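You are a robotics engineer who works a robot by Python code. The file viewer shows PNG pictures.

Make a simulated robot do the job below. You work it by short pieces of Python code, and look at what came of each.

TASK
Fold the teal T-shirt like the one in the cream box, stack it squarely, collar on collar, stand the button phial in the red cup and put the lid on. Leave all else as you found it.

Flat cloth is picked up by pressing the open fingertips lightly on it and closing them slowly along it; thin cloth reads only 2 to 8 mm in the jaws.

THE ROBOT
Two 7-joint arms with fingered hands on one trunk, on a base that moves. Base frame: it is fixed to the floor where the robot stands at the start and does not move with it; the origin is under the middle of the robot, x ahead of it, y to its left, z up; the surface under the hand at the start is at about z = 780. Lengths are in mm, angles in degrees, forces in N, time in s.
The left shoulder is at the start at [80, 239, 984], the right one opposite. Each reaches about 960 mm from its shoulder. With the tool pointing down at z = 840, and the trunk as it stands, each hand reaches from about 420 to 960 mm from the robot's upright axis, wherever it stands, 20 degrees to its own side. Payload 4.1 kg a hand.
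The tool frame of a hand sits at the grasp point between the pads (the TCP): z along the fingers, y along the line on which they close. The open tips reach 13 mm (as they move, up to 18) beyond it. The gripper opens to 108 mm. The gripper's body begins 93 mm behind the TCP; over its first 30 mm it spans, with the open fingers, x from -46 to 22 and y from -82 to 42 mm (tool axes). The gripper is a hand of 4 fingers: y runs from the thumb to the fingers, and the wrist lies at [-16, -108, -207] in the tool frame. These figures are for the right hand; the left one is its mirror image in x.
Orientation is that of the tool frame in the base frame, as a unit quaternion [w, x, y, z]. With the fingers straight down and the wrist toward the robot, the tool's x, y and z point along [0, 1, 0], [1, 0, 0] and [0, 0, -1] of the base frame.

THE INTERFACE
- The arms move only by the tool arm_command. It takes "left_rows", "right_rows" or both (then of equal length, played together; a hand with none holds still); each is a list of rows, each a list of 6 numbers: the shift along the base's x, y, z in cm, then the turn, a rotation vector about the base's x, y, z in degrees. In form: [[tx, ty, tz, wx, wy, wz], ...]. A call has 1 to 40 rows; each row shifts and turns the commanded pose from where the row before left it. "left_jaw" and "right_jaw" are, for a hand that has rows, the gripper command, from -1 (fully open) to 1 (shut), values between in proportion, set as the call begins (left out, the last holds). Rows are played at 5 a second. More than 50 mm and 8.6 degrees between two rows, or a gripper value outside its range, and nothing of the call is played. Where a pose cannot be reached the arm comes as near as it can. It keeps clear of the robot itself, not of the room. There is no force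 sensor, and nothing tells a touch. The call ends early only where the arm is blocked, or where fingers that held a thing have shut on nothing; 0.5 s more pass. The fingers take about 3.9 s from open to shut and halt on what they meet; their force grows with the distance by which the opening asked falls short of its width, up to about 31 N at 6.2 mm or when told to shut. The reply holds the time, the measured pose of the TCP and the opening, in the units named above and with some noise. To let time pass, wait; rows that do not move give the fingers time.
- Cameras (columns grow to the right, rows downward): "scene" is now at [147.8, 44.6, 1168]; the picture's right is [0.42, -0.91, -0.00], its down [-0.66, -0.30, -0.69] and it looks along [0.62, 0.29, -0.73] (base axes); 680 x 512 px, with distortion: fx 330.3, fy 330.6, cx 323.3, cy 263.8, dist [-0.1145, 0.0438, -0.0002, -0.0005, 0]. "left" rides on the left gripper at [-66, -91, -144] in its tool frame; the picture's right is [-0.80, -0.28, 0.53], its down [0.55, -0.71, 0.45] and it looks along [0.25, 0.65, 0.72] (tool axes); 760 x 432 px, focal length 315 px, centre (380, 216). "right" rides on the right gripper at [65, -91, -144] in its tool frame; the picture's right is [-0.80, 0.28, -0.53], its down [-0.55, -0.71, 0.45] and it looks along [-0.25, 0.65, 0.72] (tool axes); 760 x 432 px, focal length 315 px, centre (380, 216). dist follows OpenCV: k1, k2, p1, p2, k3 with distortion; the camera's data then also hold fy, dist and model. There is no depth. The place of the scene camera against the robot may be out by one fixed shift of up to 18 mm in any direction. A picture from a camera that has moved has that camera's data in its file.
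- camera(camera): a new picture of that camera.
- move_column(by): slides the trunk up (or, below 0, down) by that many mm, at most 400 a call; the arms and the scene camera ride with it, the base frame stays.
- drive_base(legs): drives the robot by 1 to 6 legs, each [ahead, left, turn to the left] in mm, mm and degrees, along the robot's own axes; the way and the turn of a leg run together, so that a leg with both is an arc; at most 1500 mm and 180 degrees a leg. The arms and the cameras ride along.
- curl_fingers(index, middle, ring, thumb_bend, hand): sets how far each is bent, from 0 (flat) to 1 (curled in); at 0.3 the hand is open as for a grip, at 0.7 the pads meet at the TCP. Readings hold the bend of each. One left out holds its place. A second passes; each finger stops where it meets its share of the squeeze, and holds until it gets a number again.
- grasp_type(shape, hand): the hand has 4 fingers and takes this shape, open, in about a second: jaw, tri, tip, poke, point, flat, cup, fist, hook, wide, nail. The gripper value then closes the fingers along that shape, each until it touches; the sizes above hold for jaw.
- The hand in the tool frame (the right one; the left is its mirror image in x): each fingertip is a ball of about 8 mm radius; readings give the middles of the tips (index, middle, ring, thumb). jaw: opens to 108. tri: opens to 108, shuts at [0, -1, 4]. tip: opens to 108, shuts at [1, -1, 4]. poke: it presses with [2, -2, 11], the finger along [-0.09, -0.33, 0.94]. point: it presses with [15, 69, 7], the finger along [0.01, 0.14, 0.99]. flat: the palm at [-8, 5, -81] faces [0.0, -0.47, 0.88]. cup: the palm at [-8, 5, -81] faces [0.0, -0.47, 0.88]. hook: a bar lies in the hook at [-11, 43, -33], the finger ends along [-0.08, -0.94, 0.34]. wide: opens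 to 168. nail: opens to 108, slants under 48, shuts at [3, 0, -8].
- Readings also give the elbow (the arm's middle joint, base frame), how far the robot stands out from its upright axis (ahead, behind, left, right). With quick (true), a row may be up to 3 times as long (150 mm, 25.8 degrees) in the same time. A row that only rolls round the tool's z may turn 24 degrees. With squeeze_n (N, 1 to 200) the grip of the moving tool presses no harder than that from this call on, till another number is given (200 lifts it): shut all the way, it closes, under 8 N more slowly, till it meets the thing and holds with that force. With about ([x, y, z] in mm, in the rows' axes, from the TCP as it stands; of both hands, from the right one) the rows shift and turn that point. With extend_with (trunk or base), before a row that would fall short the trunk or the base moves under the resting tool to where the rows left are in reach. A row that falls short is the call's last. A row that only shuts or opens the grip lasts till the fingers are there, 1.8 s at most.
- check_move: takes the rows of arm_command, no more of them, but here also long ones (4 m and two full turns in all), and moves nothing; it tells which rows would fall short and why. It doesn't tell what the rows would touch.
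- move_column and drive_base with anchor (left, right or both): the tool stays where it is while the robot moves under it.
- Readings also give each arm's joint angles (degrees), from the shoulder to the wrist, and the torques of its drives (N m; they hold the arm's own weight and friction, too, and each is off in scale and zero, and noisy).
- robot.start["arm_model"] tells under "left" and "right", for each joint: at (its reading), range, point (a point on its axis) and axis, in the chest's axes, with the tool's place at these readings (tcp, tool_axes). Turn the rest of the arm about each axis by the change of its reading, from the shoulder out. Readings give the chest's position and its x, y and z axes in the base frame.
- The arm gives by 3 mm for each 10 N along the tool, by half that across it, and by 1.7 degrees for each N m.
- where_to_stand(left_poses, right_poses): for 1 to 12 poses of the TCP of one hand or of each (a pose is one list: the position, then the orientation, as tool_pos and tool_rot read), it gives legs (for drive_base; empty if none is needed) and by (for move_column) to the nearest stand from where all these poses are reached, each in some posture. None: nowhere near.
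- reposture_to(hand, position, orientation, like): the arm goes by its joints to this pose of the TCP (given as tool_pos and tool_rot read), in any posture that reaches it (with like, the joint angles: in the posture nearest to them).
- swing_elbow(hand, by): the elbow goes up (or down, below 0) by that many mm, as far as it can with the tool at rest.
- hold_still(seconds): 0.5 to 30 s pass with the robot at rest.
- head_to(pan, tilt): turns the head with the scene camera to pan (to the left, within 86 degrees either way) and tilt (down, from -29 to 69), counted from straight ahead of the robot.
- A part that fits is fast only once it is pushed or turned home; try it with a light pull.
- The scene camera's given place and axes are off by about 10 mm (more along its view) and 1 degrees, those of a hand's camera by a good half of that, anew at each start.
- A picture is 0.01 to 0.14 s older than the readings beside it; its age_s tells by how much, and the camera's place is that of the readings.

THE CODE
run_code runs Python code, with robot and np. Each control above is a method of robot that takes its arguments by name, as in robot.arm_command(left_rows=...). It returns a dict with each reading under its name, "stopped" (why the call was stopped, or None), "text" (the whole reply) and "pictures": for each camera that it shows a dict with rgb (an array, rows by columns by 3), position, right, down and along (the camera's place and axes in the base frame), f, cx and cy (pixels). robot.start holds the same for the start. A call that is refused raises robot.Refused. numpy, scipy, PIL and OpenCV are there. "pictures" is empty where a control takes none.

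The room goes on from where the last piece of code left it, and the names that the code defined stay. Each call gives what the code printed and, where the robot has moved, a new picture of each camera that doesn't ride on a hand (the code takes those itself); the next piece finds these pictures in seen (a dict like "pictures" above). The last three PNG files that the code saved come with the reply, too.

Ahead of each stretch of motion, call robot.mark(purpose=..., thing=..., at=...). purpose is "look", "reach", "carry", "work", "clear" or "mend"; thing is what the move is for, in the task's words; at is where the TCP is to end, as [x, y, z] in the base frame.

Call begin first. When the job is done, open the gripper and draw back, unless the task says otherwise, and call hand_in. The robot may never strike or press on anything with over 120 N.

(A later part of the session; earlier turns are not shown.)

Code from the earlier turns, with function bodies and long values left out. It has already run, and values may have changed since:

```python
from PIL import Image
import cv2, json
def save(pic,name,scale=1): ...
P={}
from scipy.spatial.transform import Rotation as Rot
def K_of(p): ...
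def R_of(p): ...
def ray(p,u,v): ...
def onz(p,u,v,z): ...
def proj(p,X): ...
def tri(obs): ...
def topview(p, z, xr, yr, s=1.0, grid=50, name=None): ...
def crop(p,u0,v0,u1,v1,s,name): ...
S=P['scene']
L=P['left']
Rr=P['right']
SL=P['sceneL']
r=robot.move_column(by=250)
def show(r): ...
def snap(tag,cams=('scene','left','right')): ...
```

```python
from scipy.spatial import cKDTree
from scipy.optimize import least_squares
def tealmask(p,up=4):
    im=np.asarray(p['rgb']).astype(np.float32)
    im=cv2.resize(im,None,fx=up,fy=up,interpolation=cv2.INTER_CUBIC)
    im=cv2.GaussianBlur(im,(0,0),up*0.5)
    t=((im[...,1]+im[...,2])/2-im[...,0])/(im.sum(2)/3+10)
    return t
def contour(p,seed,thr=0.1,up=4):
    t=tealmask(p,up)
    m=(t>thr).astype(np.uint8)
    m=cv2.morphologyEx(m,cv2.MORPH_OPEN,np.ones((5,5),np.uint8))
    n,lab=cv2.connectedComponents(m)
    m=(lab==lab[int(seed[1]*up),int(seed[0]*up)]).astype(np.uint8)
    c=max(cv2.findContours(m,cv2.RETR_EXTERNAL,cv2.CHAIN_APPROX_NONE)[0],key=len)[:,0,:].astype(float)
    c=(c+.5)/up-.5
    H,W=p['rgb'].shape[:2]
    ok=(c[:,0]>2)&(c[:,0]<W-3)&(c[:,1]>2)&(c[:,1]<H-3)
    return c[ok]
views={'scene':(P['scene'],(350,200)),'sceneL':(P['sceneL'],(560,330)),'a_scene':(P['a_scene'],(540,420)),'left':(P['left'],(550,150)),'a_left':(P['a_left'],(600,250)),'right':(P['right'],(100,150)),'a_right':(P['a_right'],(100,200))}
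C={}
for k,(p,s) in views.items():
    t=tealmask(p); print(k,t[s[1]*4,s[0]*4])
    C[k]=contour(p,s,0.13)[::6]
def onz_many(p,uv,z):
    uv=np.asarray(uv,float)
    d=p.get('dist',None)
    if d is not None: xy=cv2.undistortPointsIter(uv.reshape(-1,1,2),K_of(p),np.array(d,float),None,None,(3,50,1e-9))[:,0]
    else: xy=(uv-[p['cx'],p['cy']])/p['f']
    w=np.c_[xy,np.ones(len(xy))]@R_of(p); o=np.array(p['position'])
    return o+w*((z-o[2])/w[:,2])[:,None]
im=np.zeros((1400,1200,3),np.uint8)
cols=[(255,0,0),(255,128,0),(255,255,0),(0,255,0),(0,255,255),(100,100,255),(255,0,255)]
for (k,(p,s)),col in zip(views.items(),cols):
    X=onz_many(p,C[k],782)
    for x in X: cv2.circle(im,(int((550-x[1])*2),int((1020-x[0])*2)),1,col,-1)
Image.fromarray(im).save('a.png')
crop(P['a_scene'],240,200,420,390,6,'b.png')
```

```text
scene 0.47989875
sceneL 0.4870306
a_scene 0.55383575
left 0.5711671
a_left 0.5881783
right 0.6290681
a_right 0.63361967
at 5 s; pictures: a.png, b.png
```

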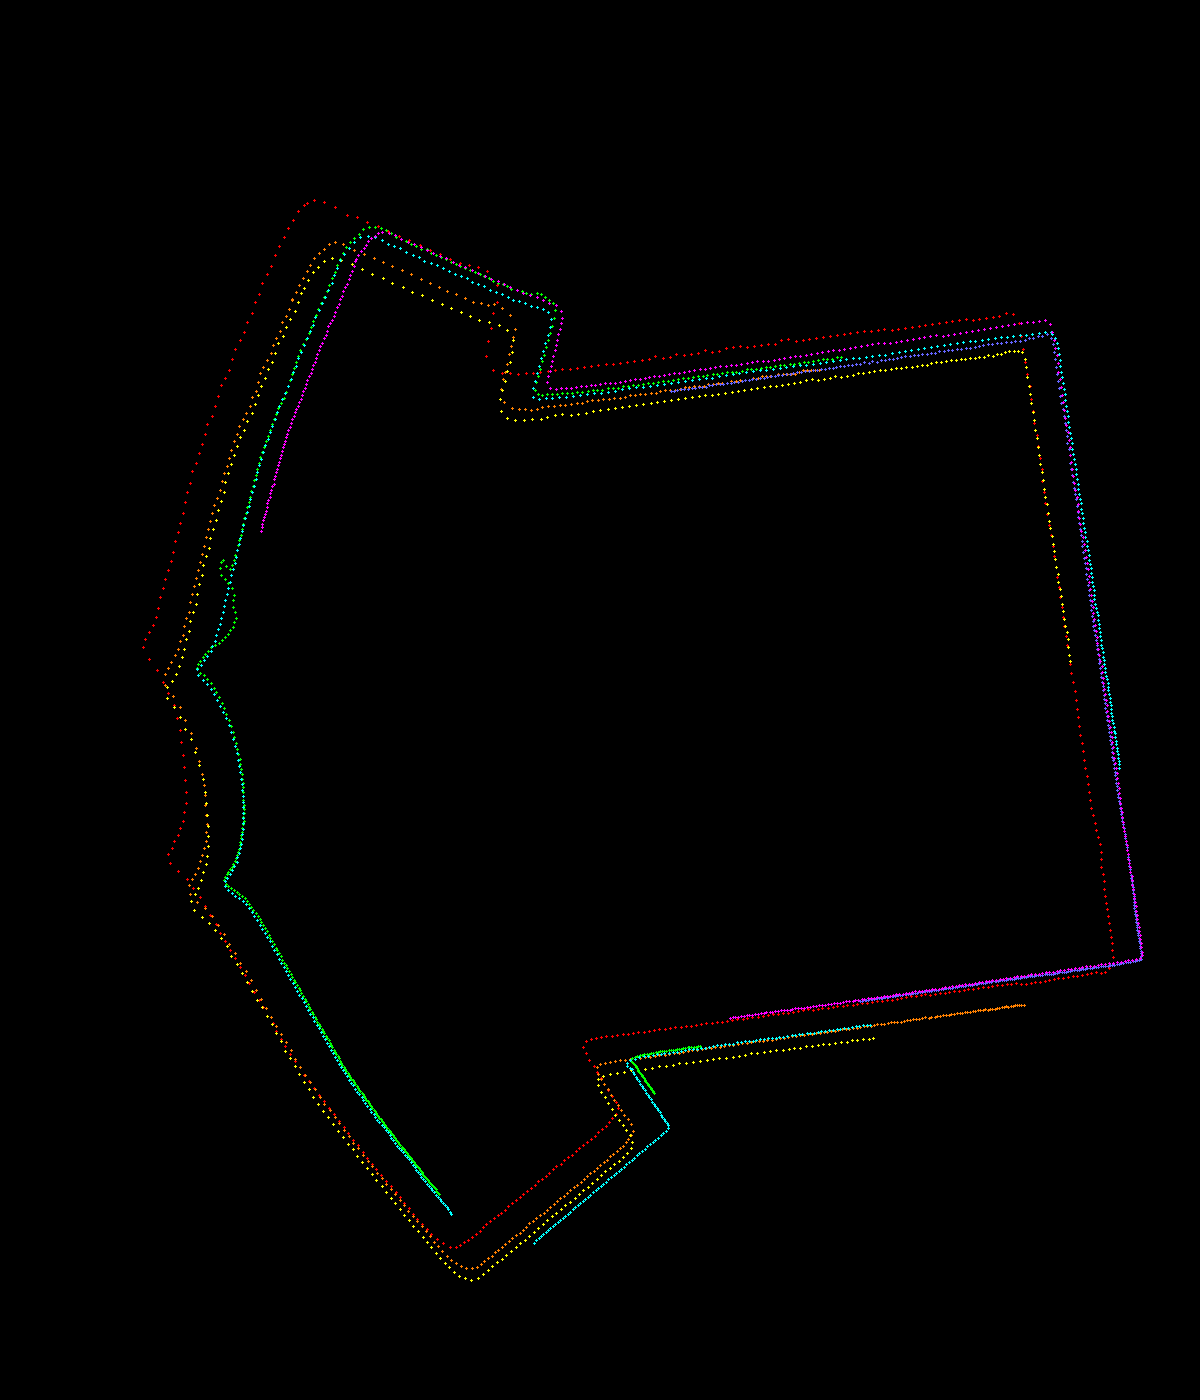

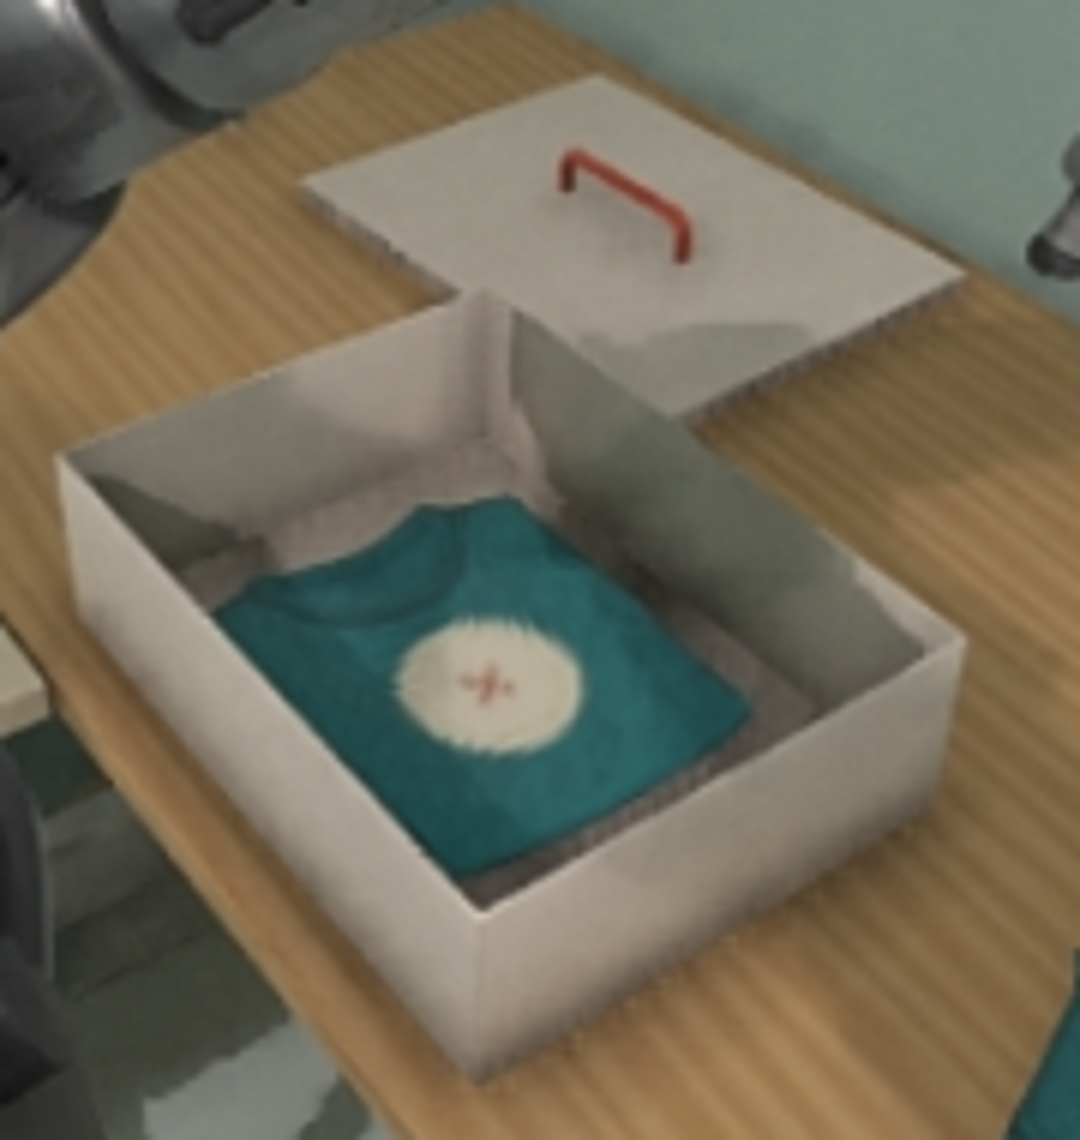

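```python
def Rq(q): return Rot.from_quat([q[1],q[2],q[3],q[0]]).as_matrix()
def tips(r,h): return np.array(r[h+'_fingertips'])@Rq(r[h+'_tool_rot']).T+np.array(r[h+'_tool_pos'])
st=robot.start
def tipcrop(p,T,rad,s,half):
    uv=proj(p,T); c=uv.mean(0); u0=int(c[0]-half);v0=int(c[1]-half)
    im=Image.fromarray(np.asarray(p['rgb']).astype(np.uint8)).crop((u0,v0,u0+2*half,v0+2*half)).resize((2*half*s,2*half*s),Image.BICUBIC)
    im=np.clip((np.array(im)/255.)**0.7*255,0,255).astype(np.uint8).copy()
    for X,(u,v) in zip(T,uv):
        d=np.linalg.norm(X-p['position'])
        cv2.circle(im,(int((u+.5-u0)*s),int((v+.5-v0)*s)),int(rad*p['f']/d*s),(255,0,0),1)
    print(u0,v0,uv.round(1).tolist())
    return im
TL=tips(st,'left');TR=tips(st,'right')
a=np.hstack([tipcrop(P['left'],TL[:3],8,8,45),tipcrop(P['right'],TR[:3],8,8,45)])
b=np.hstack([tipcrop(P['left'],TL[3:],8,8,45),tipcrop(P['right'],TR[3:],8,8,45)])
Image.fromarray(np.vstack([a,b])).save('a.png')
a=np.hstack([tipcrop(P['scene'],TL,8,6,60),tipcrop(P['scene'],TR,8,6,60)])
b=np.hstack([tipcrop(P['sceneL'],TL,8,6,60),np.zeros((720,720,3),np.uint8)])
Image.fromarray(np.vstack([a,b])).save('b.png')
```

```text
300 168 [[366.5, 200.7], [346.9, 214.7], [324.0, 224.8]]
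370 169 [[394.3, 200.9], [415.4, 216.2], [437.6, 227.6]]
359 355 [[404.8, 400.5]]
311 355 [[356.6, 400.7]]
165 81 [[245.3, 136.2], [237.2, 134.8], [228.8, 130.5], [190.7, 166.3]]
495 149 [[540.5, 193.1], [554.7, 196.9], [569.5, 198.1], [557.8, 250.2]]
407 172 [[488.0, 233.5], [479.9, 229.3], [473.1, 222.7], [430.1, 245.3]]
at 5 s; pictures: a.png, b.png
```

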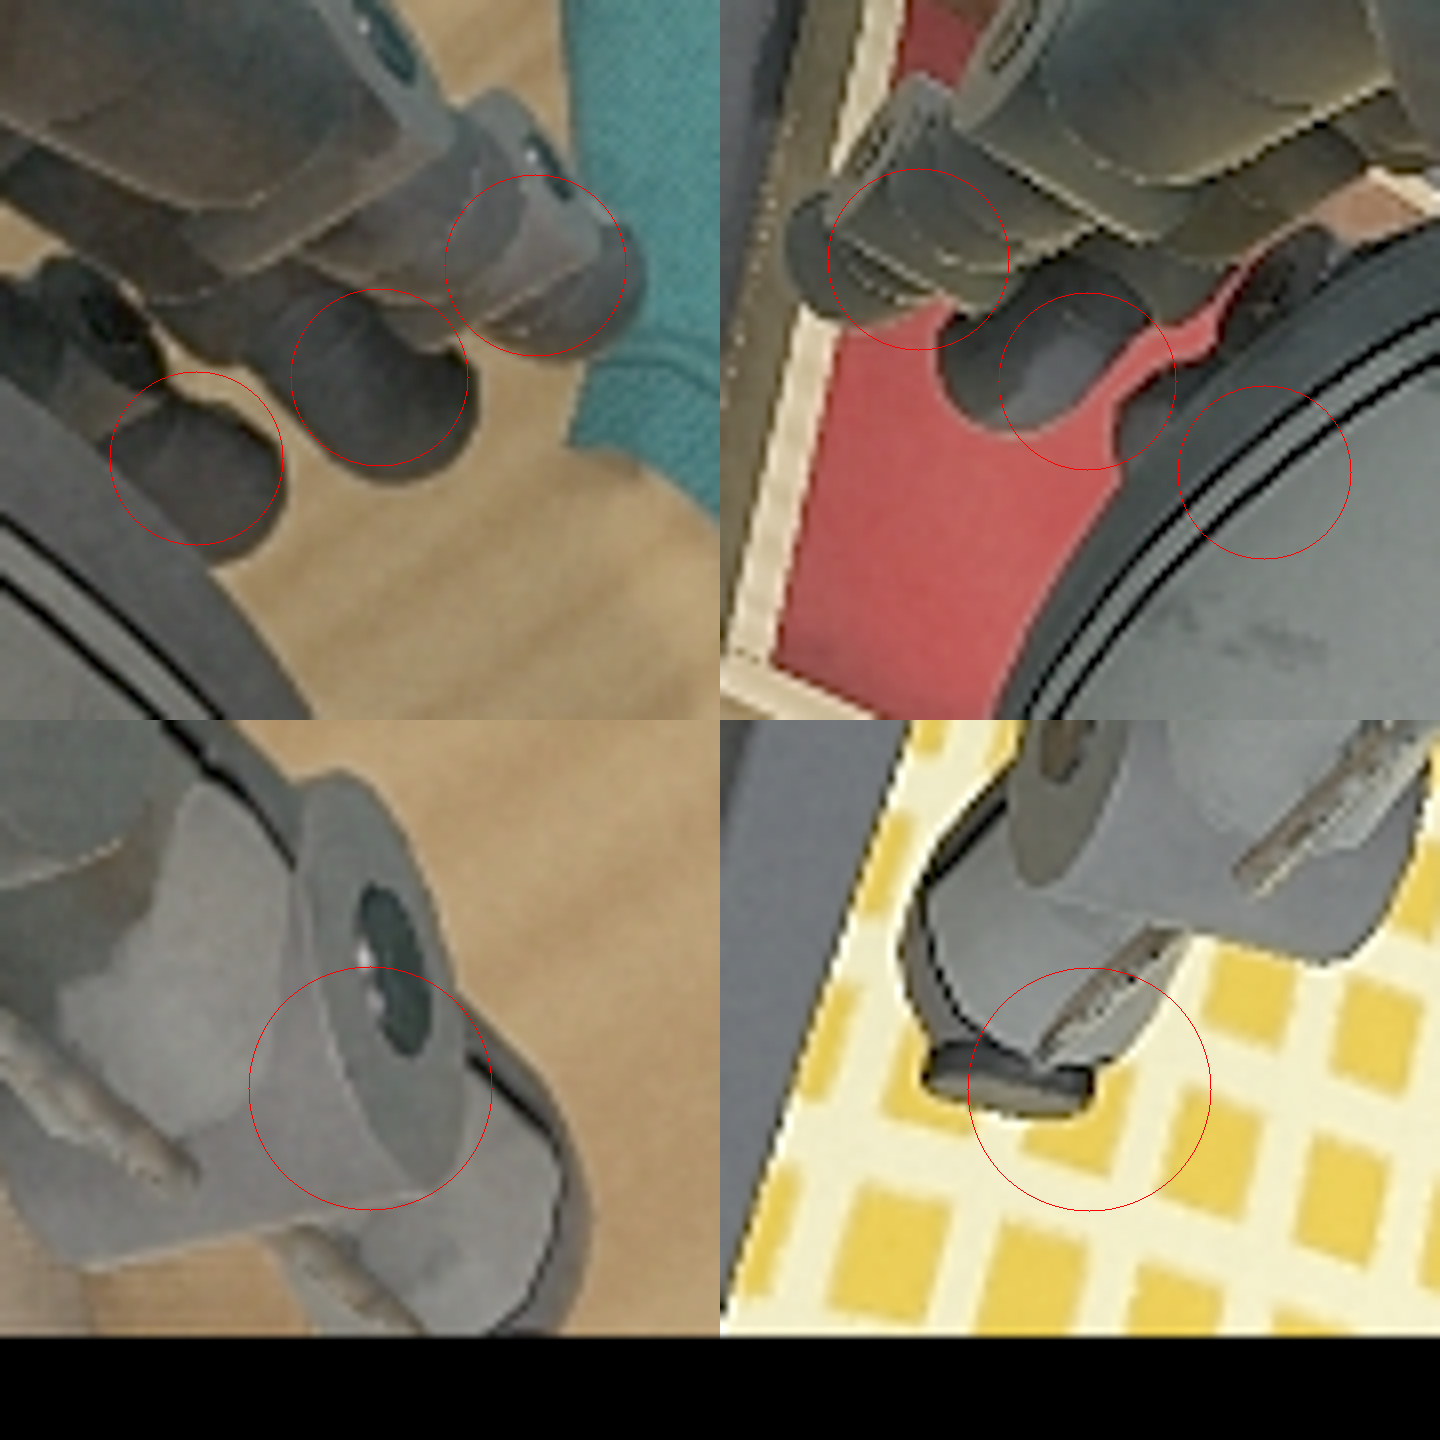

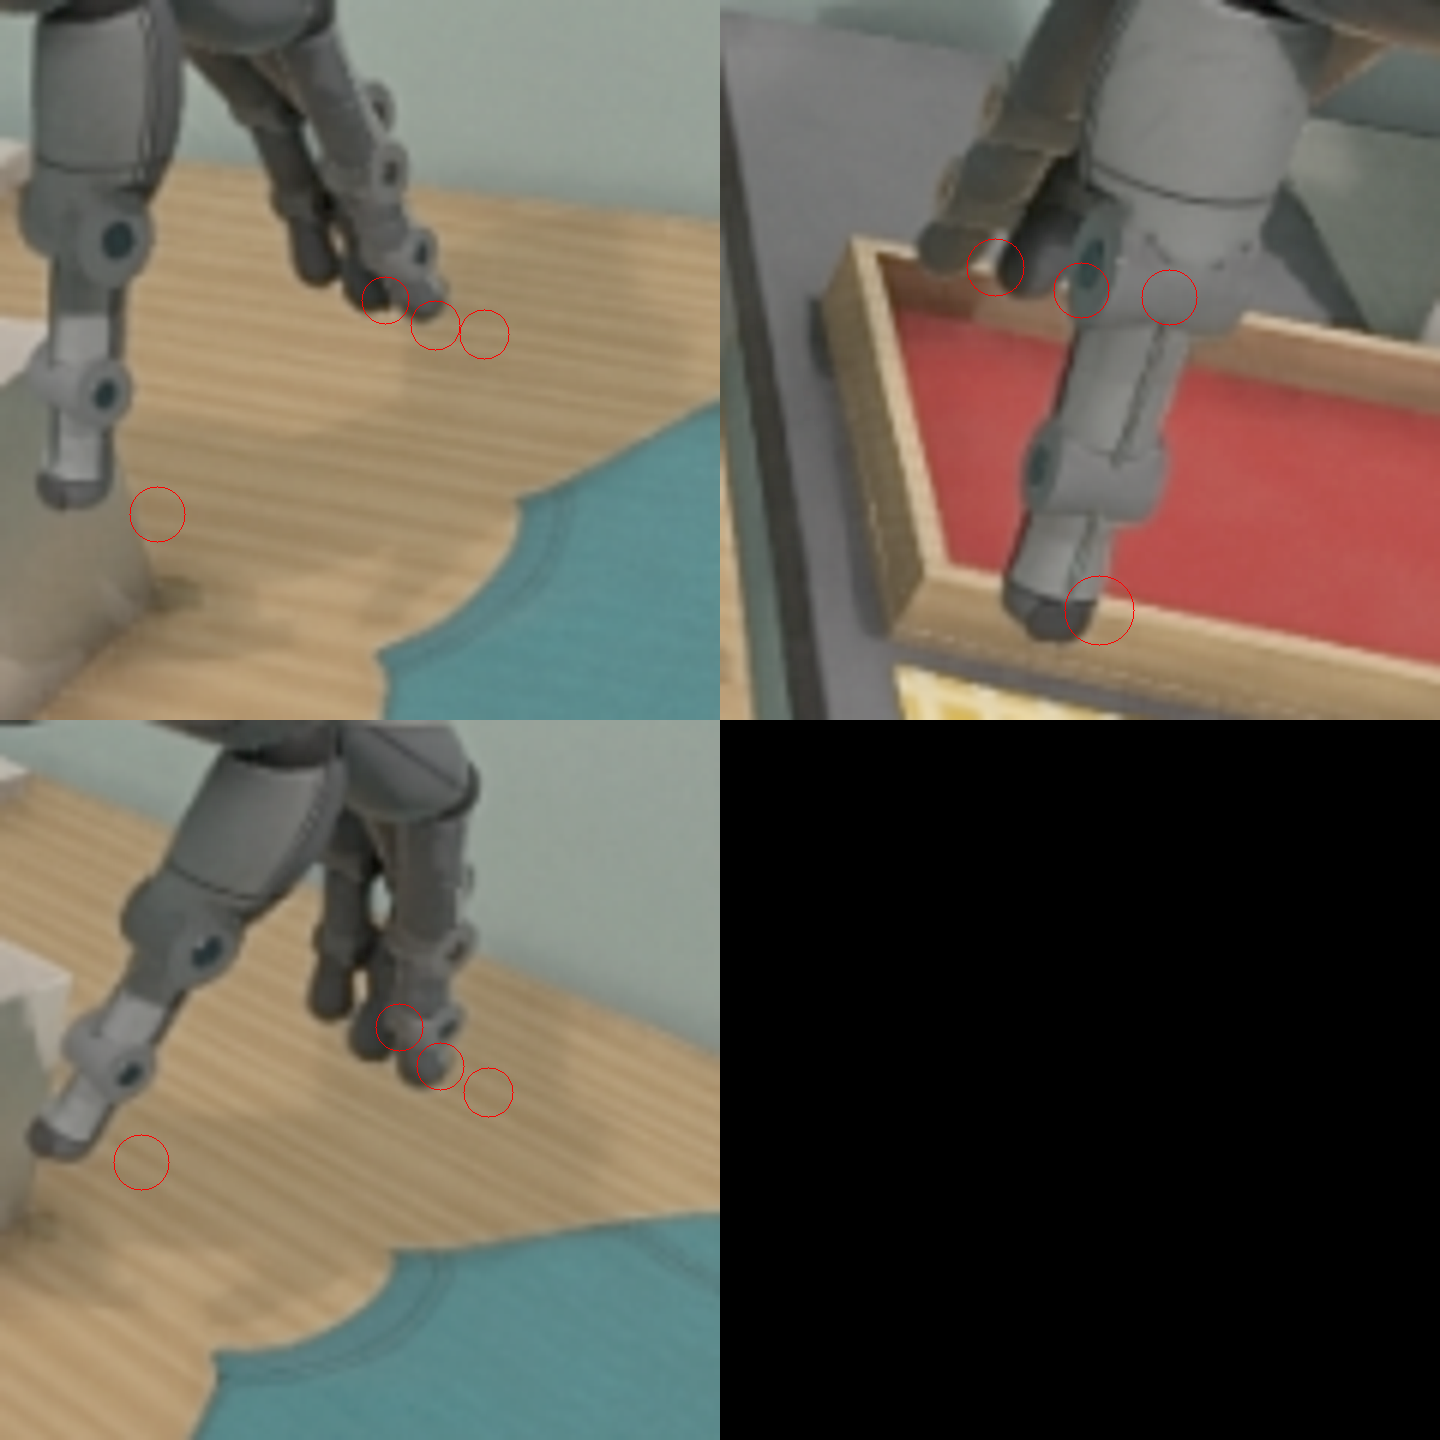

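```python
def px(u0,v0,s,L): return np.array([[u0+a/s-.5,v0+b/s-.5] for a,b in L])
tipobs=[(P['left'],'left',TL[:3],px(300,168,8,[(557,272),(392,398),(203,477)]),1.0),
 (P['right'],'right',TR[:3],px(370,169,8,[(152,236),(302,346),(477,440)]),1.0),
 (P['scene'],'scene',TL,px(165,81,6,[(421,297),(367,286),(317,262),(73,482)]),0.8),
 (P['scene'],'scene',TR[[0,1,3]],px(495,149,6,[(226,248),(306,270),(331,604)]),0.8),
 (P['sceneL'],'scene',TL,px(407,172,6,[(423,341),(373,316),(329,278),(58,412)]),0.8)]
def corr(p,cam,x,hd=0.0):
    i={'scene':0,'left':6,'right':12}[cam]
    R=R_of(p); U,_,Vt=np.linalg.svd(R); R=U@Vt
    q=dict(p)
    R2=Rot.from_rotvec(np.radians(x[i:i+3])).as_matrix()@R
    pos=np.array(p['position'])+R.T@x[i+3:i+6]
    if cam=='scene': pos=pos+Rot.from_euler('z',hd,degrees=True).apply(x[18:21])
    q['right'],q['down'],q['along']=R2; q['position']=pos
    return q
camof={'scene':'scene','sceneL':'scene','a_scene':'scene','left':'left','a_left':'left','right':'right','a_right':'right'}
Cd={k:contour(p,s,0.1) for k,(p,s) in views.items()}
# drop the finger bit in the left picture
c=Cd['left']; Cd['left']=c[~((c[:,0]<392)&(c[:,1]>165)&(c[:,1]<222))]
def smooth_normals(X):
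    t=cKDTree(X[:,:2]); N=np.zeros((len(X),2));ok=np.zeros(len(X),bool);M=np.zeros((len(X),2))
    for i,nb in enumerate(t.query_ball_point(X[:,:2],9)):
        Y=X[nb,:2]; m=Y.mean(0); w,v=np.linalg.eigh((Y-m).T@(Y-m)/len(Y)); N[i]=v[:,0]; ok[i]=w[0]<0.25 and w[1]>15;M[i]=m
    return N,ok
x=np.zeros(22); x[21]=782
sig=np.array([.7,.7,.7,5,5,9]+[.4,.4,.4,3,3,5]*2+[8,8,8,6.]); x0=x.copy()
keys=list(views)
for it in range(7):
    Xs={k:onz_many(corr(views[k][0],camof[k],x),Cd[k],x[21]) for k in keys}
    NN={k:smooth_normals(Xs[k]) for k in keys}
    pairs=[]
    for i,a in enumerate(keys):
        for b in keys[i+1:]:
            ia=np.where(NN[a][1])[0][::25]
            d,ib=cKDTree(Xs[b]).query(Xs[a][ia])
            nb=NN[b][0][ib]; dv=(Xs[a][ia]-Xs[b][ib])[:,:2]
            tang=np.abs(dv[:,0]*nb[:,1]-dv[:,1]*nb[:,0])
            g=(d<(25 if it<2 else 8 if it<4 else 4))&NN[b][1][ib]&(np.abs((NN[a][0][ia]*nb).sum(1))>.97)&(tang<3)
            if g.sum(): pairs.append((a,b,Cd[a][ia[g]],Cd[b][ib[g]],nb[g]))
    def f(x):
        Q={k:corr(views[k][0],camof[k],x) for k in keys}
        r=[(x-x0)/sig]
        for p,cam,T,uv,s in tipobs: r.append(((proj(corr(p,cam,x),T)-uv)/s).ravel())
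        for a,b,ua,ub,n in pairs: r.append(((onz_many(Q[a],ua,x[21])-onz_many(Q[b],ub,x[21]))[:,:2]*n).sum(1)/4.0)
        return np.concatenate(r)
    s_=least_squares(f,x,loss='soft_l1'); x=s_.x
    print(it,len(s_.fun),np.round(x,2).tolist(),np.std(s_.fun[58:])*4)
print(s_.fun[:58]); print(np.sqrt(np.diag(np.linalg.inv(s_.jac.T@s_.jac))))
CAL=x.copy()
im=np.zeros((1400,1200,3),np.uint8)
for k,col in zip(keys,cols):
    X=onz_many(corr(views[k][0],camof[k],x),Cd[k][::6],x[21])
    for y in X: cv2.circle(im,(int((550-y[1])*2),int((1020-y[0])*2)),1,col,-1)
Image.fromarray(im).save('a.png')
```

```text
0 1064 [-0.11, -0.79, 0.33, 9.17, 7.71, -0.63, -0.4, -0.07, 0.11, -2.31, -0.29, 9.33, 0.02, -0.1, -0.48, 3.93, 2.3, -12.37, 7.72, 2.28, -6.97, 780.88] 0.7264020395678468
1 1192 [-0.1, -0.82, 0.33, 9.21, 7.73, -0.59, -0.41, -0.08, 0.11, -2.4, -0.22, 9.37, 0.02, -0.08, -0.49, 4.09, 2.25, -12.59, 7.66, 2.6, -6.86, 781.09] 0.6282781389499631
2 1194 [-0.09, -0.83, 0.33, 9.19, 7.74, -0.6, -0.41, -0.09, 0.11, -2.41, -0.23, 9.35, 0.03, -0.07, -0.48, 4.09, 2.24, -12.65, 7.64, 2.65, -6.85, 781.14] 0.6312814109428317
3 1194 [-0.09, -0.82, 0.33, 9.25, 7.75, -0.6, -0.4, -0.09, 0.11, -2.42, -0.25, 9.36, 0.02, -0.07, -0.48, 4.12, 2.25, -12.63, 7.63, 2.67, -6.83, 781.16] 0.6369094520460605
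4 1195 [-0.09, -0.82, 0.33, 9.24, 7.75, -0.6, -0.4, -0.09, 0.11, -2.42, -0.26, 9.36, 0.02, -0.07, -0.48, 4.12, 2.25, -12.65, 7.64, 2.67, -6.83, 781.17] 0.6365373028942033
5 1195 [-0.09, -0.82, 0.33, 9.24, 7.75, -0.6, -0.4, -0.09, 0.11, -2.42, -0.26, 9.35, 0.02, -0.07, -0.48, 4.12, 2.26, -12.64, 7.64, 2.66, -6.84, 781.17] 0.6362752573001103
6 1195 [-0.09, -0.82, 0.33, 9.24, 7.75, -0.6, -0.4, -0.09, 0.11, -2.42, -0.26, 9.35, 0.02, -0.07, -0.48, 4.12, 2.26, -12.64, 7.64, 2.66, -6.84, 781.17] 0.6362727727931929
[-0.1 -1.2  0.5  1.8  1.5 -0.1 -1.  -0.2  0.3 -0.8 -0.1  1.9  0.1 -0.2
 -1.2  1.4  0.8 -2.5  1.   0.3 -0.9 -0.1 -0.1  1.1 -0.  -0.1 -0.3  0.5
 -1.1  0.5  0.4  1.1 -0.3 -0.  -0.6  0.2  0.4  0.6  0.3  0.2  0.5 -1.7
  0.3 -1.   1.5 -0.7 -0.4 -4.1 -0.3  0.6  0.2  0.5  0.9  0.3  2.  -0.5
  0.2 -0.1]
[0.1 0.1 0.1 2.5 5.9 5.  0.1 0.1 0.1 0.7 0.7 1.2 0.1 0.1 0.1 0.8 0.7 1.4
 1.9 2.6 7.7 0.7]
at 5 s; pictures: a.png
```

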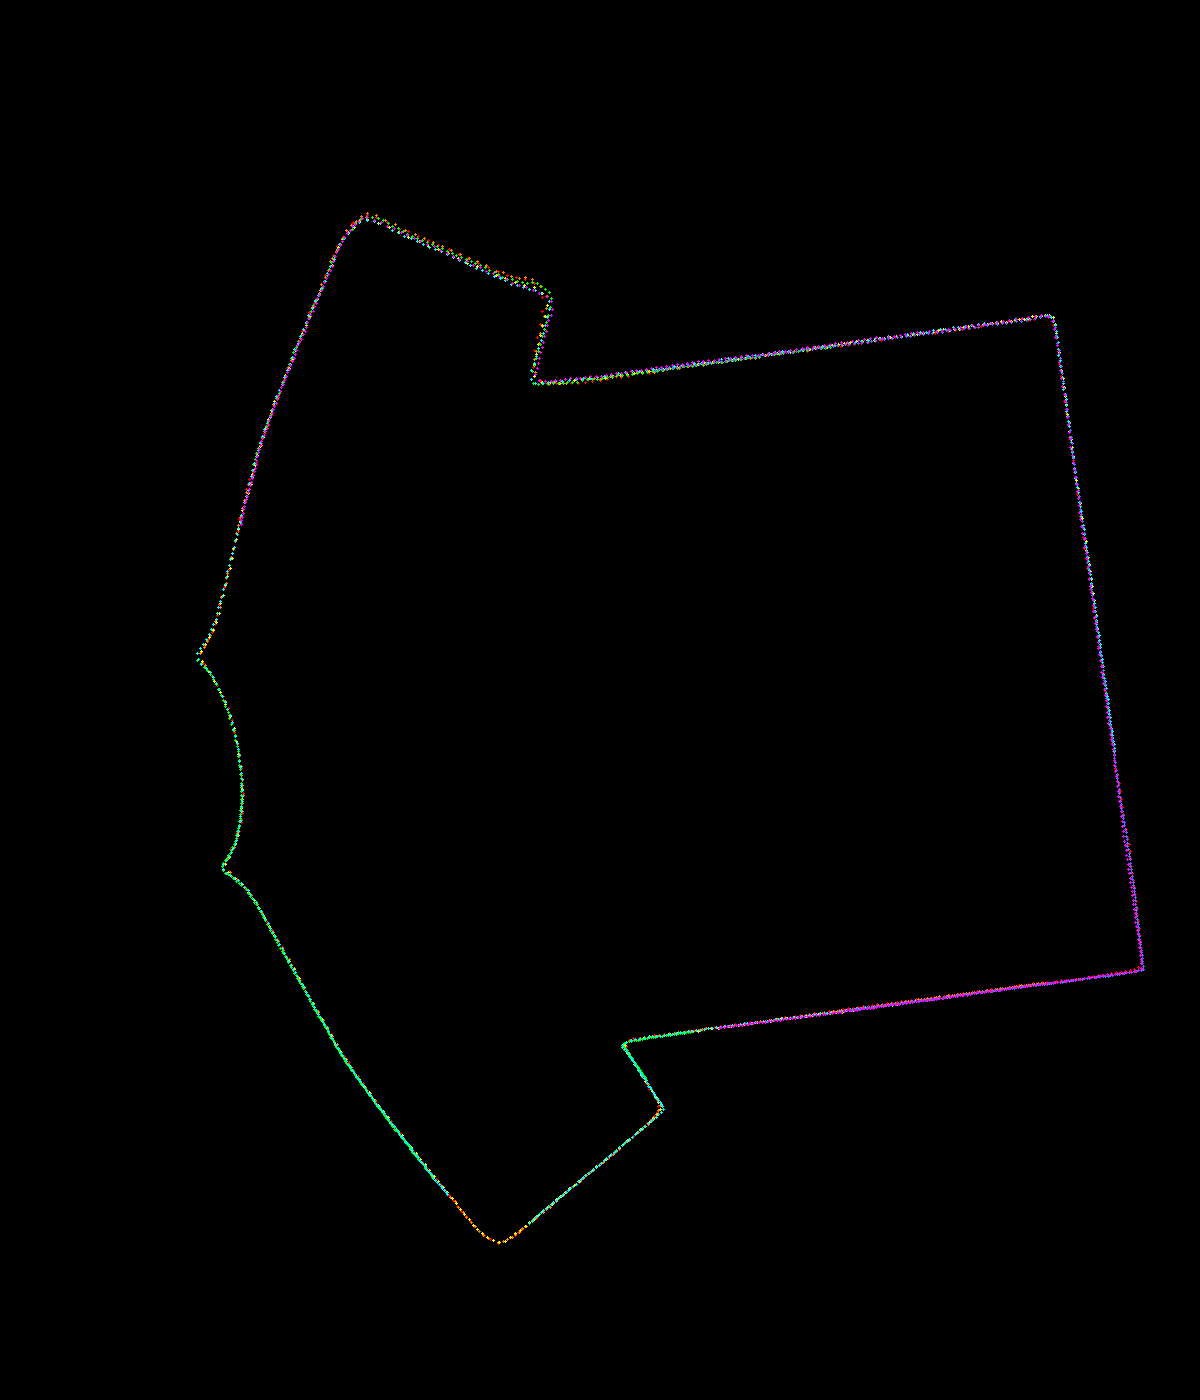

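```python
TH=7.85
eu=np.array([np.cos(np.radians(TH)),np.sin(np.radians(TH)),0]); ev=np.array([-eu[1],eu[0],0]); ez=np.array([0,0,1.])
MT=np.array([eu,ev,ez])
def B(u,v,z): return u*eu+v*ev+z*ez
def T(X): return np.asarray(X,float)@MT.T
HD=0.0
def snap(tag,cams=('scene','left','right')):
    for c in cams:
        r=robot.camera(camera=c)
        p=r['pictures'][c]
        P[tag+'_'+c]=p
        Q[tag+'_'+c]=corr(p,c,CAL,HD)
Q={k:corr(views[k][0],camof[k],CAL) for k in keys}
def tv(p,z,ur,vr,s=1.0,grid=50,name=None,gam=1.0):
    q=dict(p); q['position']=T(p['position'])
    for k in ['right','down','along']: q[k]=T(p[k])
    if gam!=1: q['rgb']=(255*(np.asarray(p['rgb'])/255.)**gam).astype(np.uint8)
    return topview(q,z,ur,vr,s,grid,name)
for n,(a,b) in dict(HF=(1053,315),HN=(1143,969),PF=(533,385),PN=(622,1044),SFL=(553,296),SNL=(664,1109),SFT=(366,213),SNT=(499,1245),CF=(197,657),CN=(221,868)).items():
    print(n,T([1020-b/2,550-a/2,781]))
# box corners
def pc(a,b,u0=240,v0=200,s=6): return (u0+a/s-.5,v0+b/s-.5)
A_=Q['a_scene'];SL=Q['sceneL'];S=Q['scene']
def pl(a,b): return pc(a,b,240,130,6)
for n,o in dict(topNR=[(A_,*pc(483,914)),(SL,*pl(486,735)),(S,159/2-.5,421/2-.5)],topFR=[(A_,*pc(966,638)),(SL,*pl(1072,510))],topFL=[(A_,*pc(482,287)),(SL,*pl(688,325)),(S,108/2-.5,243/2-.5)],botNR=[(A_,*pc(481,1083)),(SL,*pl(484,1003))],
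   modelFL=[(A_,*pc(512,493)),(SL,*pl(522,466))],modelCF=[(A_,*pc(420,504)),(SL,*pl(414,479))],printc=[(A_,*pc(487,685)),(SL,*pl(497,625))],lidFR=[(A_,*pc(966,272)),(SL,*pl(1030,302))]).items():
    X,res=tri(o); print(n,T(X),res)
tv(A_,800,(300,750),(450,950),2.2,name='a.png',gam=0.7)
tv(A_,890,(300,750),(450,950),2.2,name='b.png',gam=0.7)
tv(A_,781,(300,1100),(-200,1400),0.9,name='c.png',gam=0.8)
```

```text
HF [857.6 -94.5 781. ]
HN [527.5 -94.4 781. ]
PF [858.5 167.8 781. ]
PN [526.  168.7 781. ]
SFL [901.2 151.8 781. ]
SNL [490.9 152.4 781. ]
SFT [955.1 238.8 781. ]
SNT [434.8 243.4 781. ]
CF [746.7 352.8 781. ]
CN [640.5 355.3 781. ]
topNR [406.1 450.4 879.7] [0.2 1.1 1. ]
topFR [653.5 451.1 877.4] [0. 0.]
topFL [614.3 685.1 906.6] [43.8 57.  18.2]
botNR [404.8 449.4 783. ] [0.4 0.4]
modelFL [620.  719.1 798.5] [0.2 0.2]
modelCF [580.1 745.1 793. ] [0. 0.]
printc [526.4 611.1 798.9] [0.8 0.8]
lidFR [981.2 737.4 793.5] [0.2 0.2]
at 5 s; pictures: a.png, b.png, c.png
```

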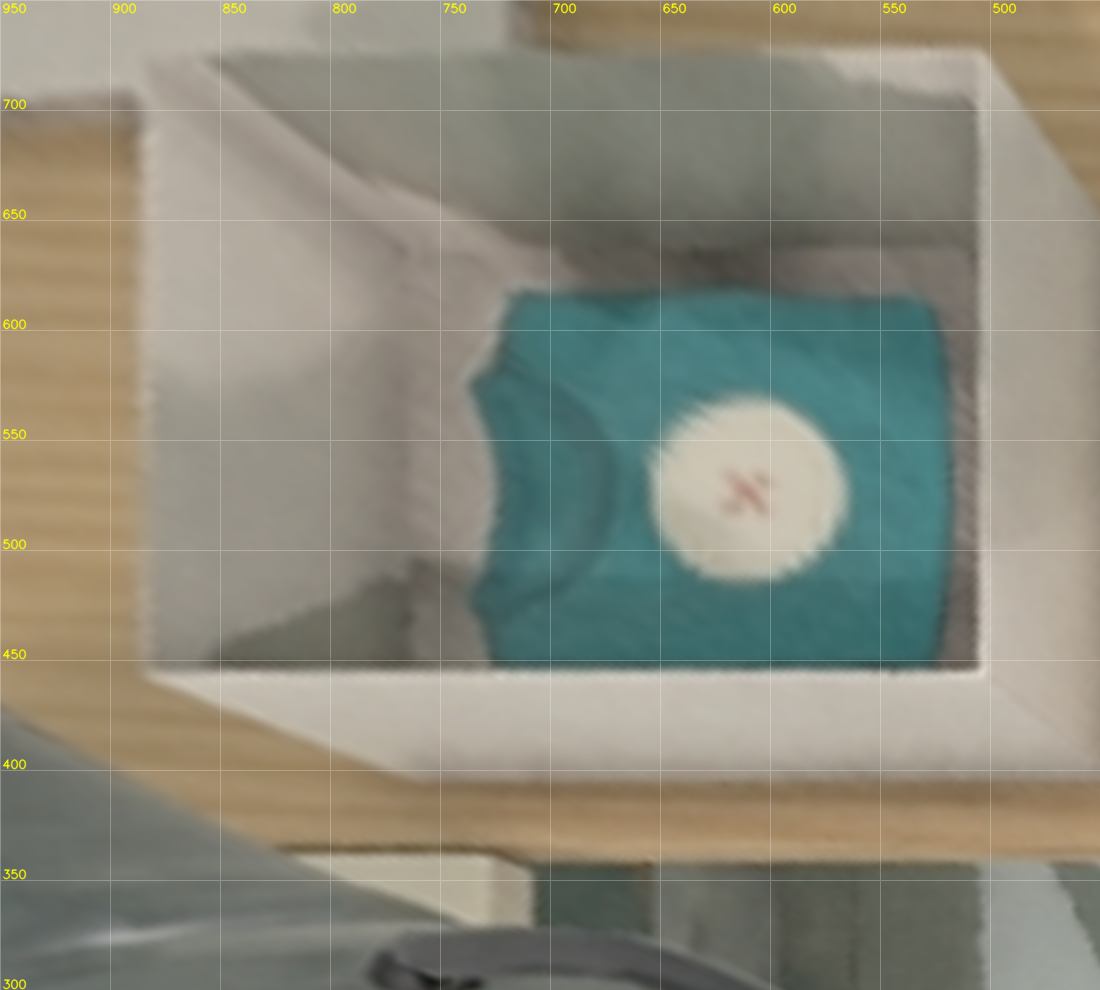

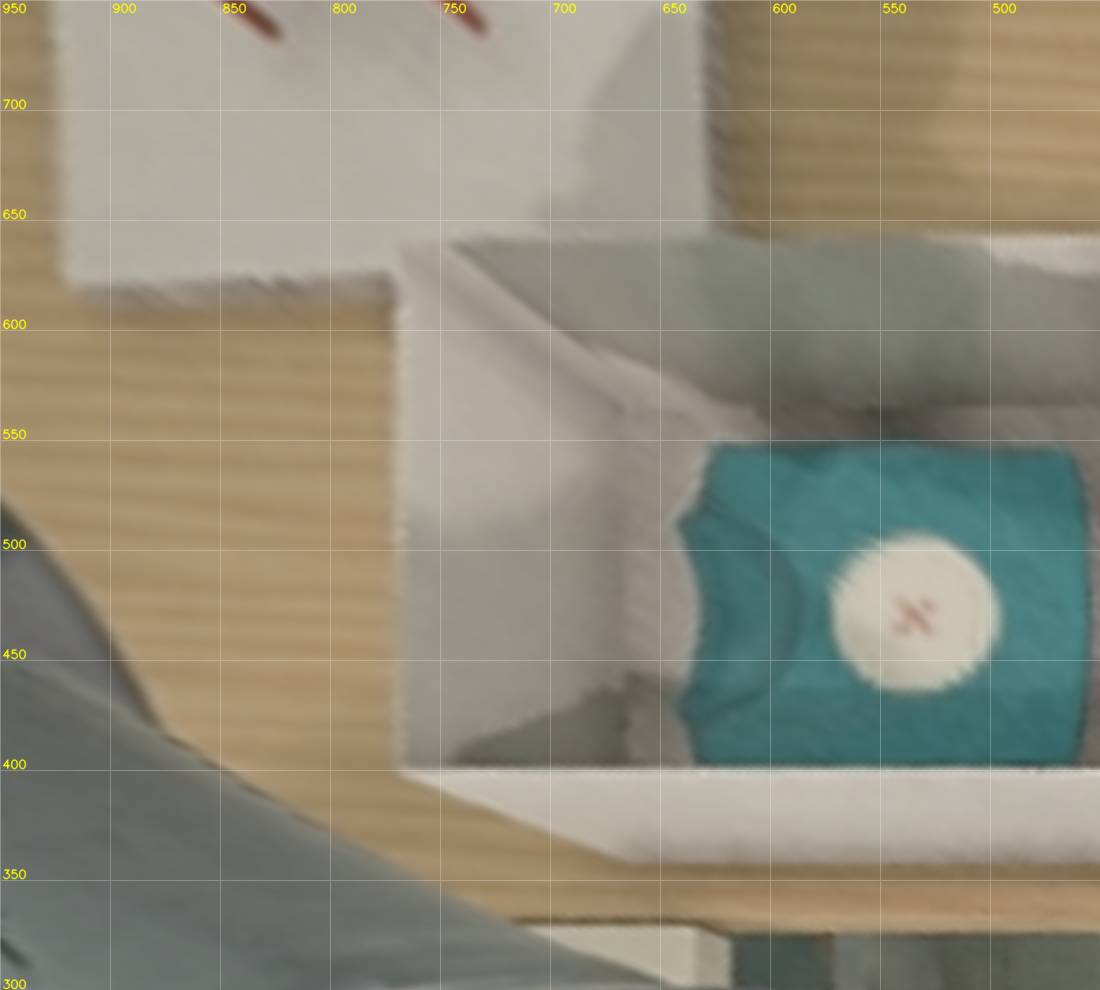

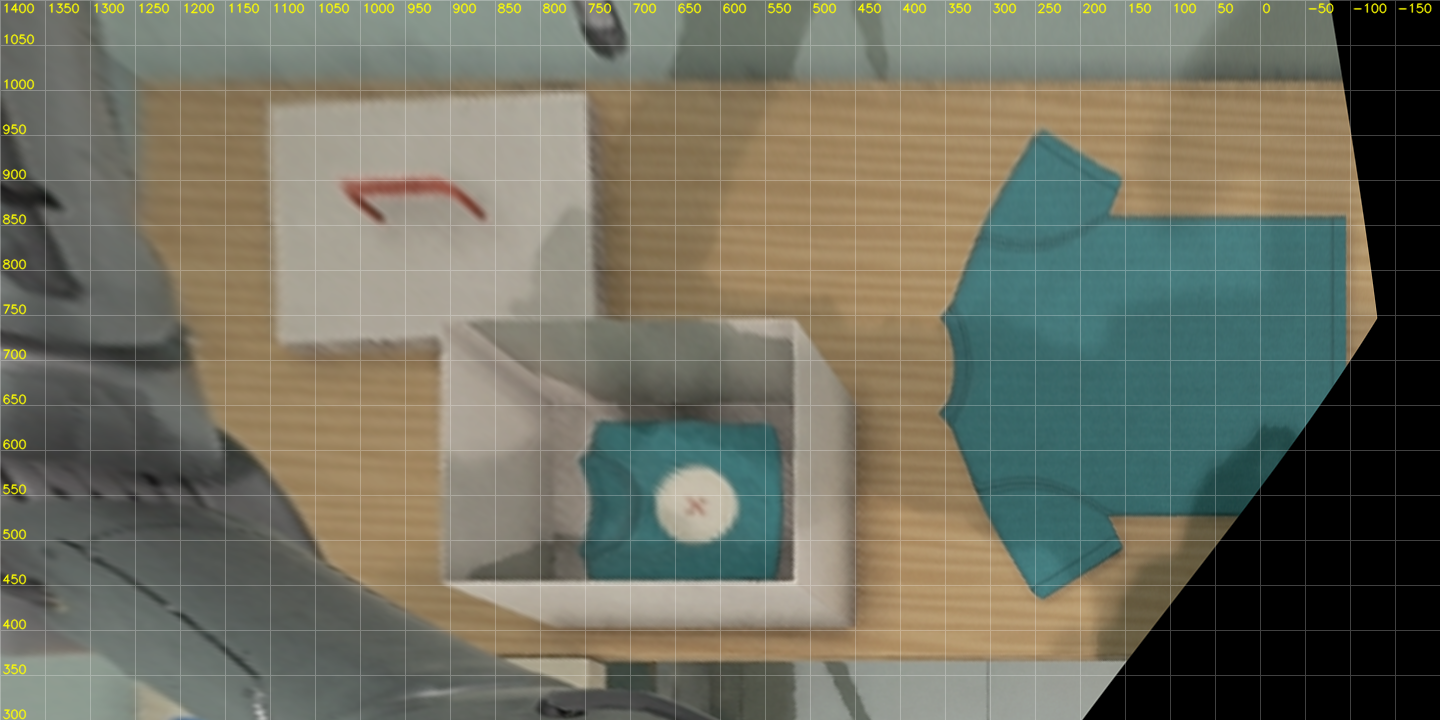

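```python
AM=robot.start['arm_model']
R0=np.array([[0,1,0],[1,0,0],[0,0,-1.]]).T   # columns: tool axes, fingers down, wrist toward robot
def ori(yaw=0,pitch=0,roll=0):
    # yaw about z from the table normal; pitch>0: fingertips point forward (tool +y); roll>0: fingertips point to tool +x
    return Rot.from_euler('z',TH+yaw,degrees=True).as_matrix()@Rot.from_euler('y',-pitch,degrees=True).as_matrix()@Rot.from_euler('x',roll,degrees=True).as_matrix()@R0
def quat(R):
    q=Rot.from_matrix(R).as_quat(); return [q[3],q[0],q[1],q[2]]
def pose(p,R): return [float(a) for a in list(p)+quat(R)]
def fk(h,q):
    m=AM[h]; R=np.eye(3); t=np.zeros(3); pts=[];axs=[]
    for i in range(7):
        a=np.array(m['axis'][i]); a=a/np.linalg.norm(a); p=np.array(m['point'][i])
        pts.append(R@p+t); axs.append(R@a)
        Ri=Rot.from_rotvec(a*np.radians(q[i]-m['at'][i])).as_matrix()
        t=R@(p-Ri@p)+t; R=R@Ri
    return R@np.array(m['tcp'])+t,R@np.array(m['tool_axes']).T,np.array(pts),np.array(axs)
r=robot.camera(camera='scene')
for h in ['left','right']:
    print(np.linalg.norm(np.diff(np.array(AM[h]['point']+[AM[h]['tcp']]),axis=0),axis=1))
LP=[pose(B(900,212,792),ori()),pose(B(660,212,800),ori(0,20)),pose(B(485,212,792),ori()),pose(B(730,212,800),ori(0,-20))]
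RP=[pose(B(832,-72,792),ori()),pose(B(740,-72,800),ori(0,20)),pose(B(555,-72,792),ori()),pose(B(650,-72,800),ori(0,-20))]
w=robot.where_to_stand(left_poses=LP,right_poses=RP); print(w['text'])
import inspect
print([a for a in dir(robot) if not a.startswith('_')])
```

```text
[ 73.5 114.9 269.9 110.2 233.8  54.9 180.2]
[ 73.6 114.9 269.9 110.3 233.8  55.  180.3]
legs: [[150.0, 75.0, 0.0]]
by: 0.0
['Refused', 'start']
at 5 s; pictures: scene
```

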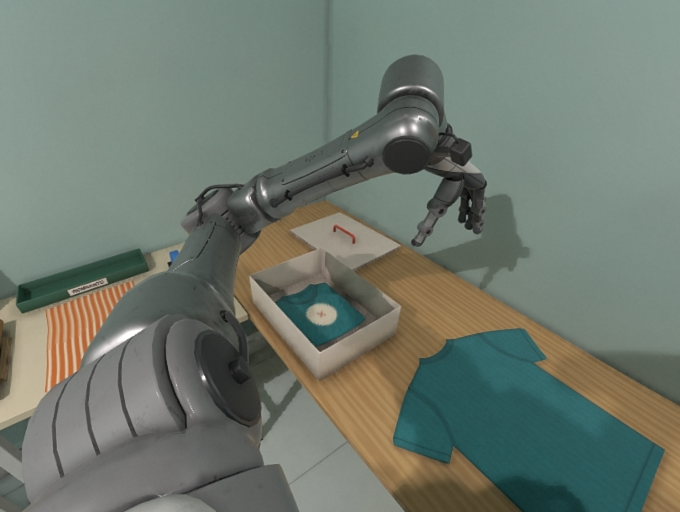

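```python
S=Q['scene']
for n,(a,b) in dict(leg1=(388,471),leg2=(413,494),leg3=(118,409),leg4=(33,374)).items(): print(n,T(onz(S,a,b,0)))
for z in (200,300,400): print('base front',z,T(onz(S,310,488,z)))
def ik(h,p,R,chest,q0,iters=60,w_null=0.05):
    # chest=(pos,heading deg)
    Rc=Rot.from_euler('z',chest[1],degrees=True).as_matrix()
    pt=Rc.T@(np.array(p)-chest[0]); Rt=Rc.T@R
    rg=np.array(AM[h]['range']); lo=rg[:,0]+3; hi=rg[:,1]-3; mid=(lo+hi)/2; half=(hi-lo)/2
    q=np.array(q0,float)
    for it in range(iters):
        t,Rr_,pts,axs=fk(h,q)
        e=np.r_[(pt-t)/300,Rot.from_matrix(Rt@Rr_.T).as_rotvec()]
        J=np.vstack([np.cross(axs,t-pts).T/300,axs.T])
        W=np.ones(7)
        for k in range(3):
            Jw=J*W; Jp=Jw.T@np.linalg.inv(Jw@Jw.T+1e-4*np.eye(6))
            g=-w_null*((q-mid)/half)**5*(it<iters-8)
            dq=W*(Jp@e+(np.eye(7)-Jp@Jw)@g*3)
            qn=q+np.degrees(dq)
            bad=((qn>hi)|(qn<lo))&(W>0)&((q>hi-1e-6)|(q<lo+1e-6))
            if not bad.any(): break
            W[bad]=0
        m=np.abs(dq).max()
        if m>0.2: dq*=0.2/m
        q=np.clip(q+np.degrees(dq),lo,hi)
    t,Rr_,pts,axs=fk(h,q)
    err=np.linalg.norm(pt-t)+3*np.degrees(np.linalg.norm(Rot.from_matrix(Rt@Rr_.T).as_rotvec()))
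    return q,err,pts@Rc.T+chest[0]
qL=robot.start['left_joint angles']; qR=robot.start['right_joint angles']
for u0 in (40,70,100):
  for hz in (1080,1150,1231):
    ch=(B(u0,60,hz),TH); out=[]
    for h,q,pl_ in (('left',qL,[(700,212,900,0),(900,212,792,0),(660,212,800,20),(485,212,792,0),(730,212,800,-20)]),('right',qR,[(700,-72,900,0),(832,-72,792,0),(740,-72,800,20),(555,-72,792,0),(650,-72,800,-20)])):
        for u,v,z,pi in pl_:
            q,e,pts=ik(h,B(u,v,z),ori(0,pi),ch,q,40); out.append(round(e))
    print(u0,hz,out)
```

```text
leg1 [ 420.7 -134.1    0. ]
leg2 [ 378.5 -218.3    0. ]
leg3 [324.9 801.1   0. ]
leg4 [ 326.6 1206.4    0. ]
base front 200 [281.8  72.8 200. ]
base front 300 [268.7  66.8 300. ]
base front 400 [255.7  60.7 400. ]
40 1080 [0, 0, 0, 0, 0, 0, 0, 0, 0, 0]
40 1150 [0, 0, 0, 0, 0, 0, 0, 0, 0, 0]
40 1231 [0, 0, 0, 0, 0, 0, 0, 0, 0, 0]
70 1080 [0, 0, 0, 14, 0, 0, 0, 0, 0, 0]
70 1150 [0, 0, 0, 0, 0, 0, 0, 0, 0, 0]
70 1231 [0, 0, 0, 0, 0, 0, 0, 1, 0, 0]
100 1080 [0, 0, 0, 36, 4, 0, 0, 0, 0, 0]
100 1150 [0, 0, 0, 4, 0, 0, 0, 0, 0, 0]
100 1231 [0, 0, 0, 0, 0, 0, 0, 2, 0, 0]
at 5 s; pictures: none, as the robot has not moved
```

```python
ST=None
def upd(r):
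    global ST,HD
    ST=r; HD=r['robot x, y, heading'][2]-0.2
    return r
def leg_to(u,v,hd,cur):
    x,y,h0=cur; d=B(u,v,0)[:2]-[x,y]; th=np.radians(TH+hd-h0)
    a=np.radians(h0)+th/2; k=1/np.sinc(th/2/np.pi)
    return [float(k*(np.cos(a)*d[0]+np.sin(a)*d[1])),float(k*(-np.sin(a)*d[0]+np.cos(a)*d[1])),float(np.degrees(th))]
robot.mark(purpose="reach",thing="teal T-shirt",at=B(900,212,792).tolist())
r=upd(robot.drive_base(legs=[leg_to(80,70,0,[2.1,0,0.2])])); show(r)
snap('b')
r=upd(robot.head_to(pan=18,tilt=52)); show(r)
snap('b2',('scene',))
crop(Q['b_scene'],220,200,420,400,6,'a.png')
tv(Q['b2_scene'],781,(300,1050),(-200,900),1.3,name='b.png')
tv(Q['b_scene'],799,(350,750),(420,850),2.5,name='c.png',gam=0.7)
```

```text
stopped None | time_s 7.0 | left_tool_pos [533.7, 552.5, 1166.6] | left_tool_rot [0.0, 0.657, 0.754, -0.001] | left_opening 107.6 | right_tool_pos [628.4, 70.6, 1169.6] | right_tool_rot [0.0, 0.657, 0.754, -0.001] | right_opening 108.0 | robot x, y, heading [68.6, 78.1, 8.1] | chest position [71.1, 80.3, 1231.4] | left_elbow [186.0, 698.0, 1171.0] | right_elbow [536.0, -289.0, 1324.0] | 
stopped None | time_s 8.5 | left_tool_pos [534.4, 553.4, 1165.8] | left_tool_rot [0.0, 0.657, 0.754, -0.001] | left_opening 107.6 | right_tool_pos [629.1, 71.5, 1169.2] | right_tool_rot [0.0, 0.657, 0.754, -0.001] | right_opening 108.0 | robot x, y, heading [68.6, 78.0, 8.1] | chest position [71.5, 80.7, 1231.4] | left_elbow [186.0, 698.0, 1171.0] | right_elbow [537.0, -288.0, 1324.0] |
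at 8 s; pictures: scene, a.png, b.png, c.png
```

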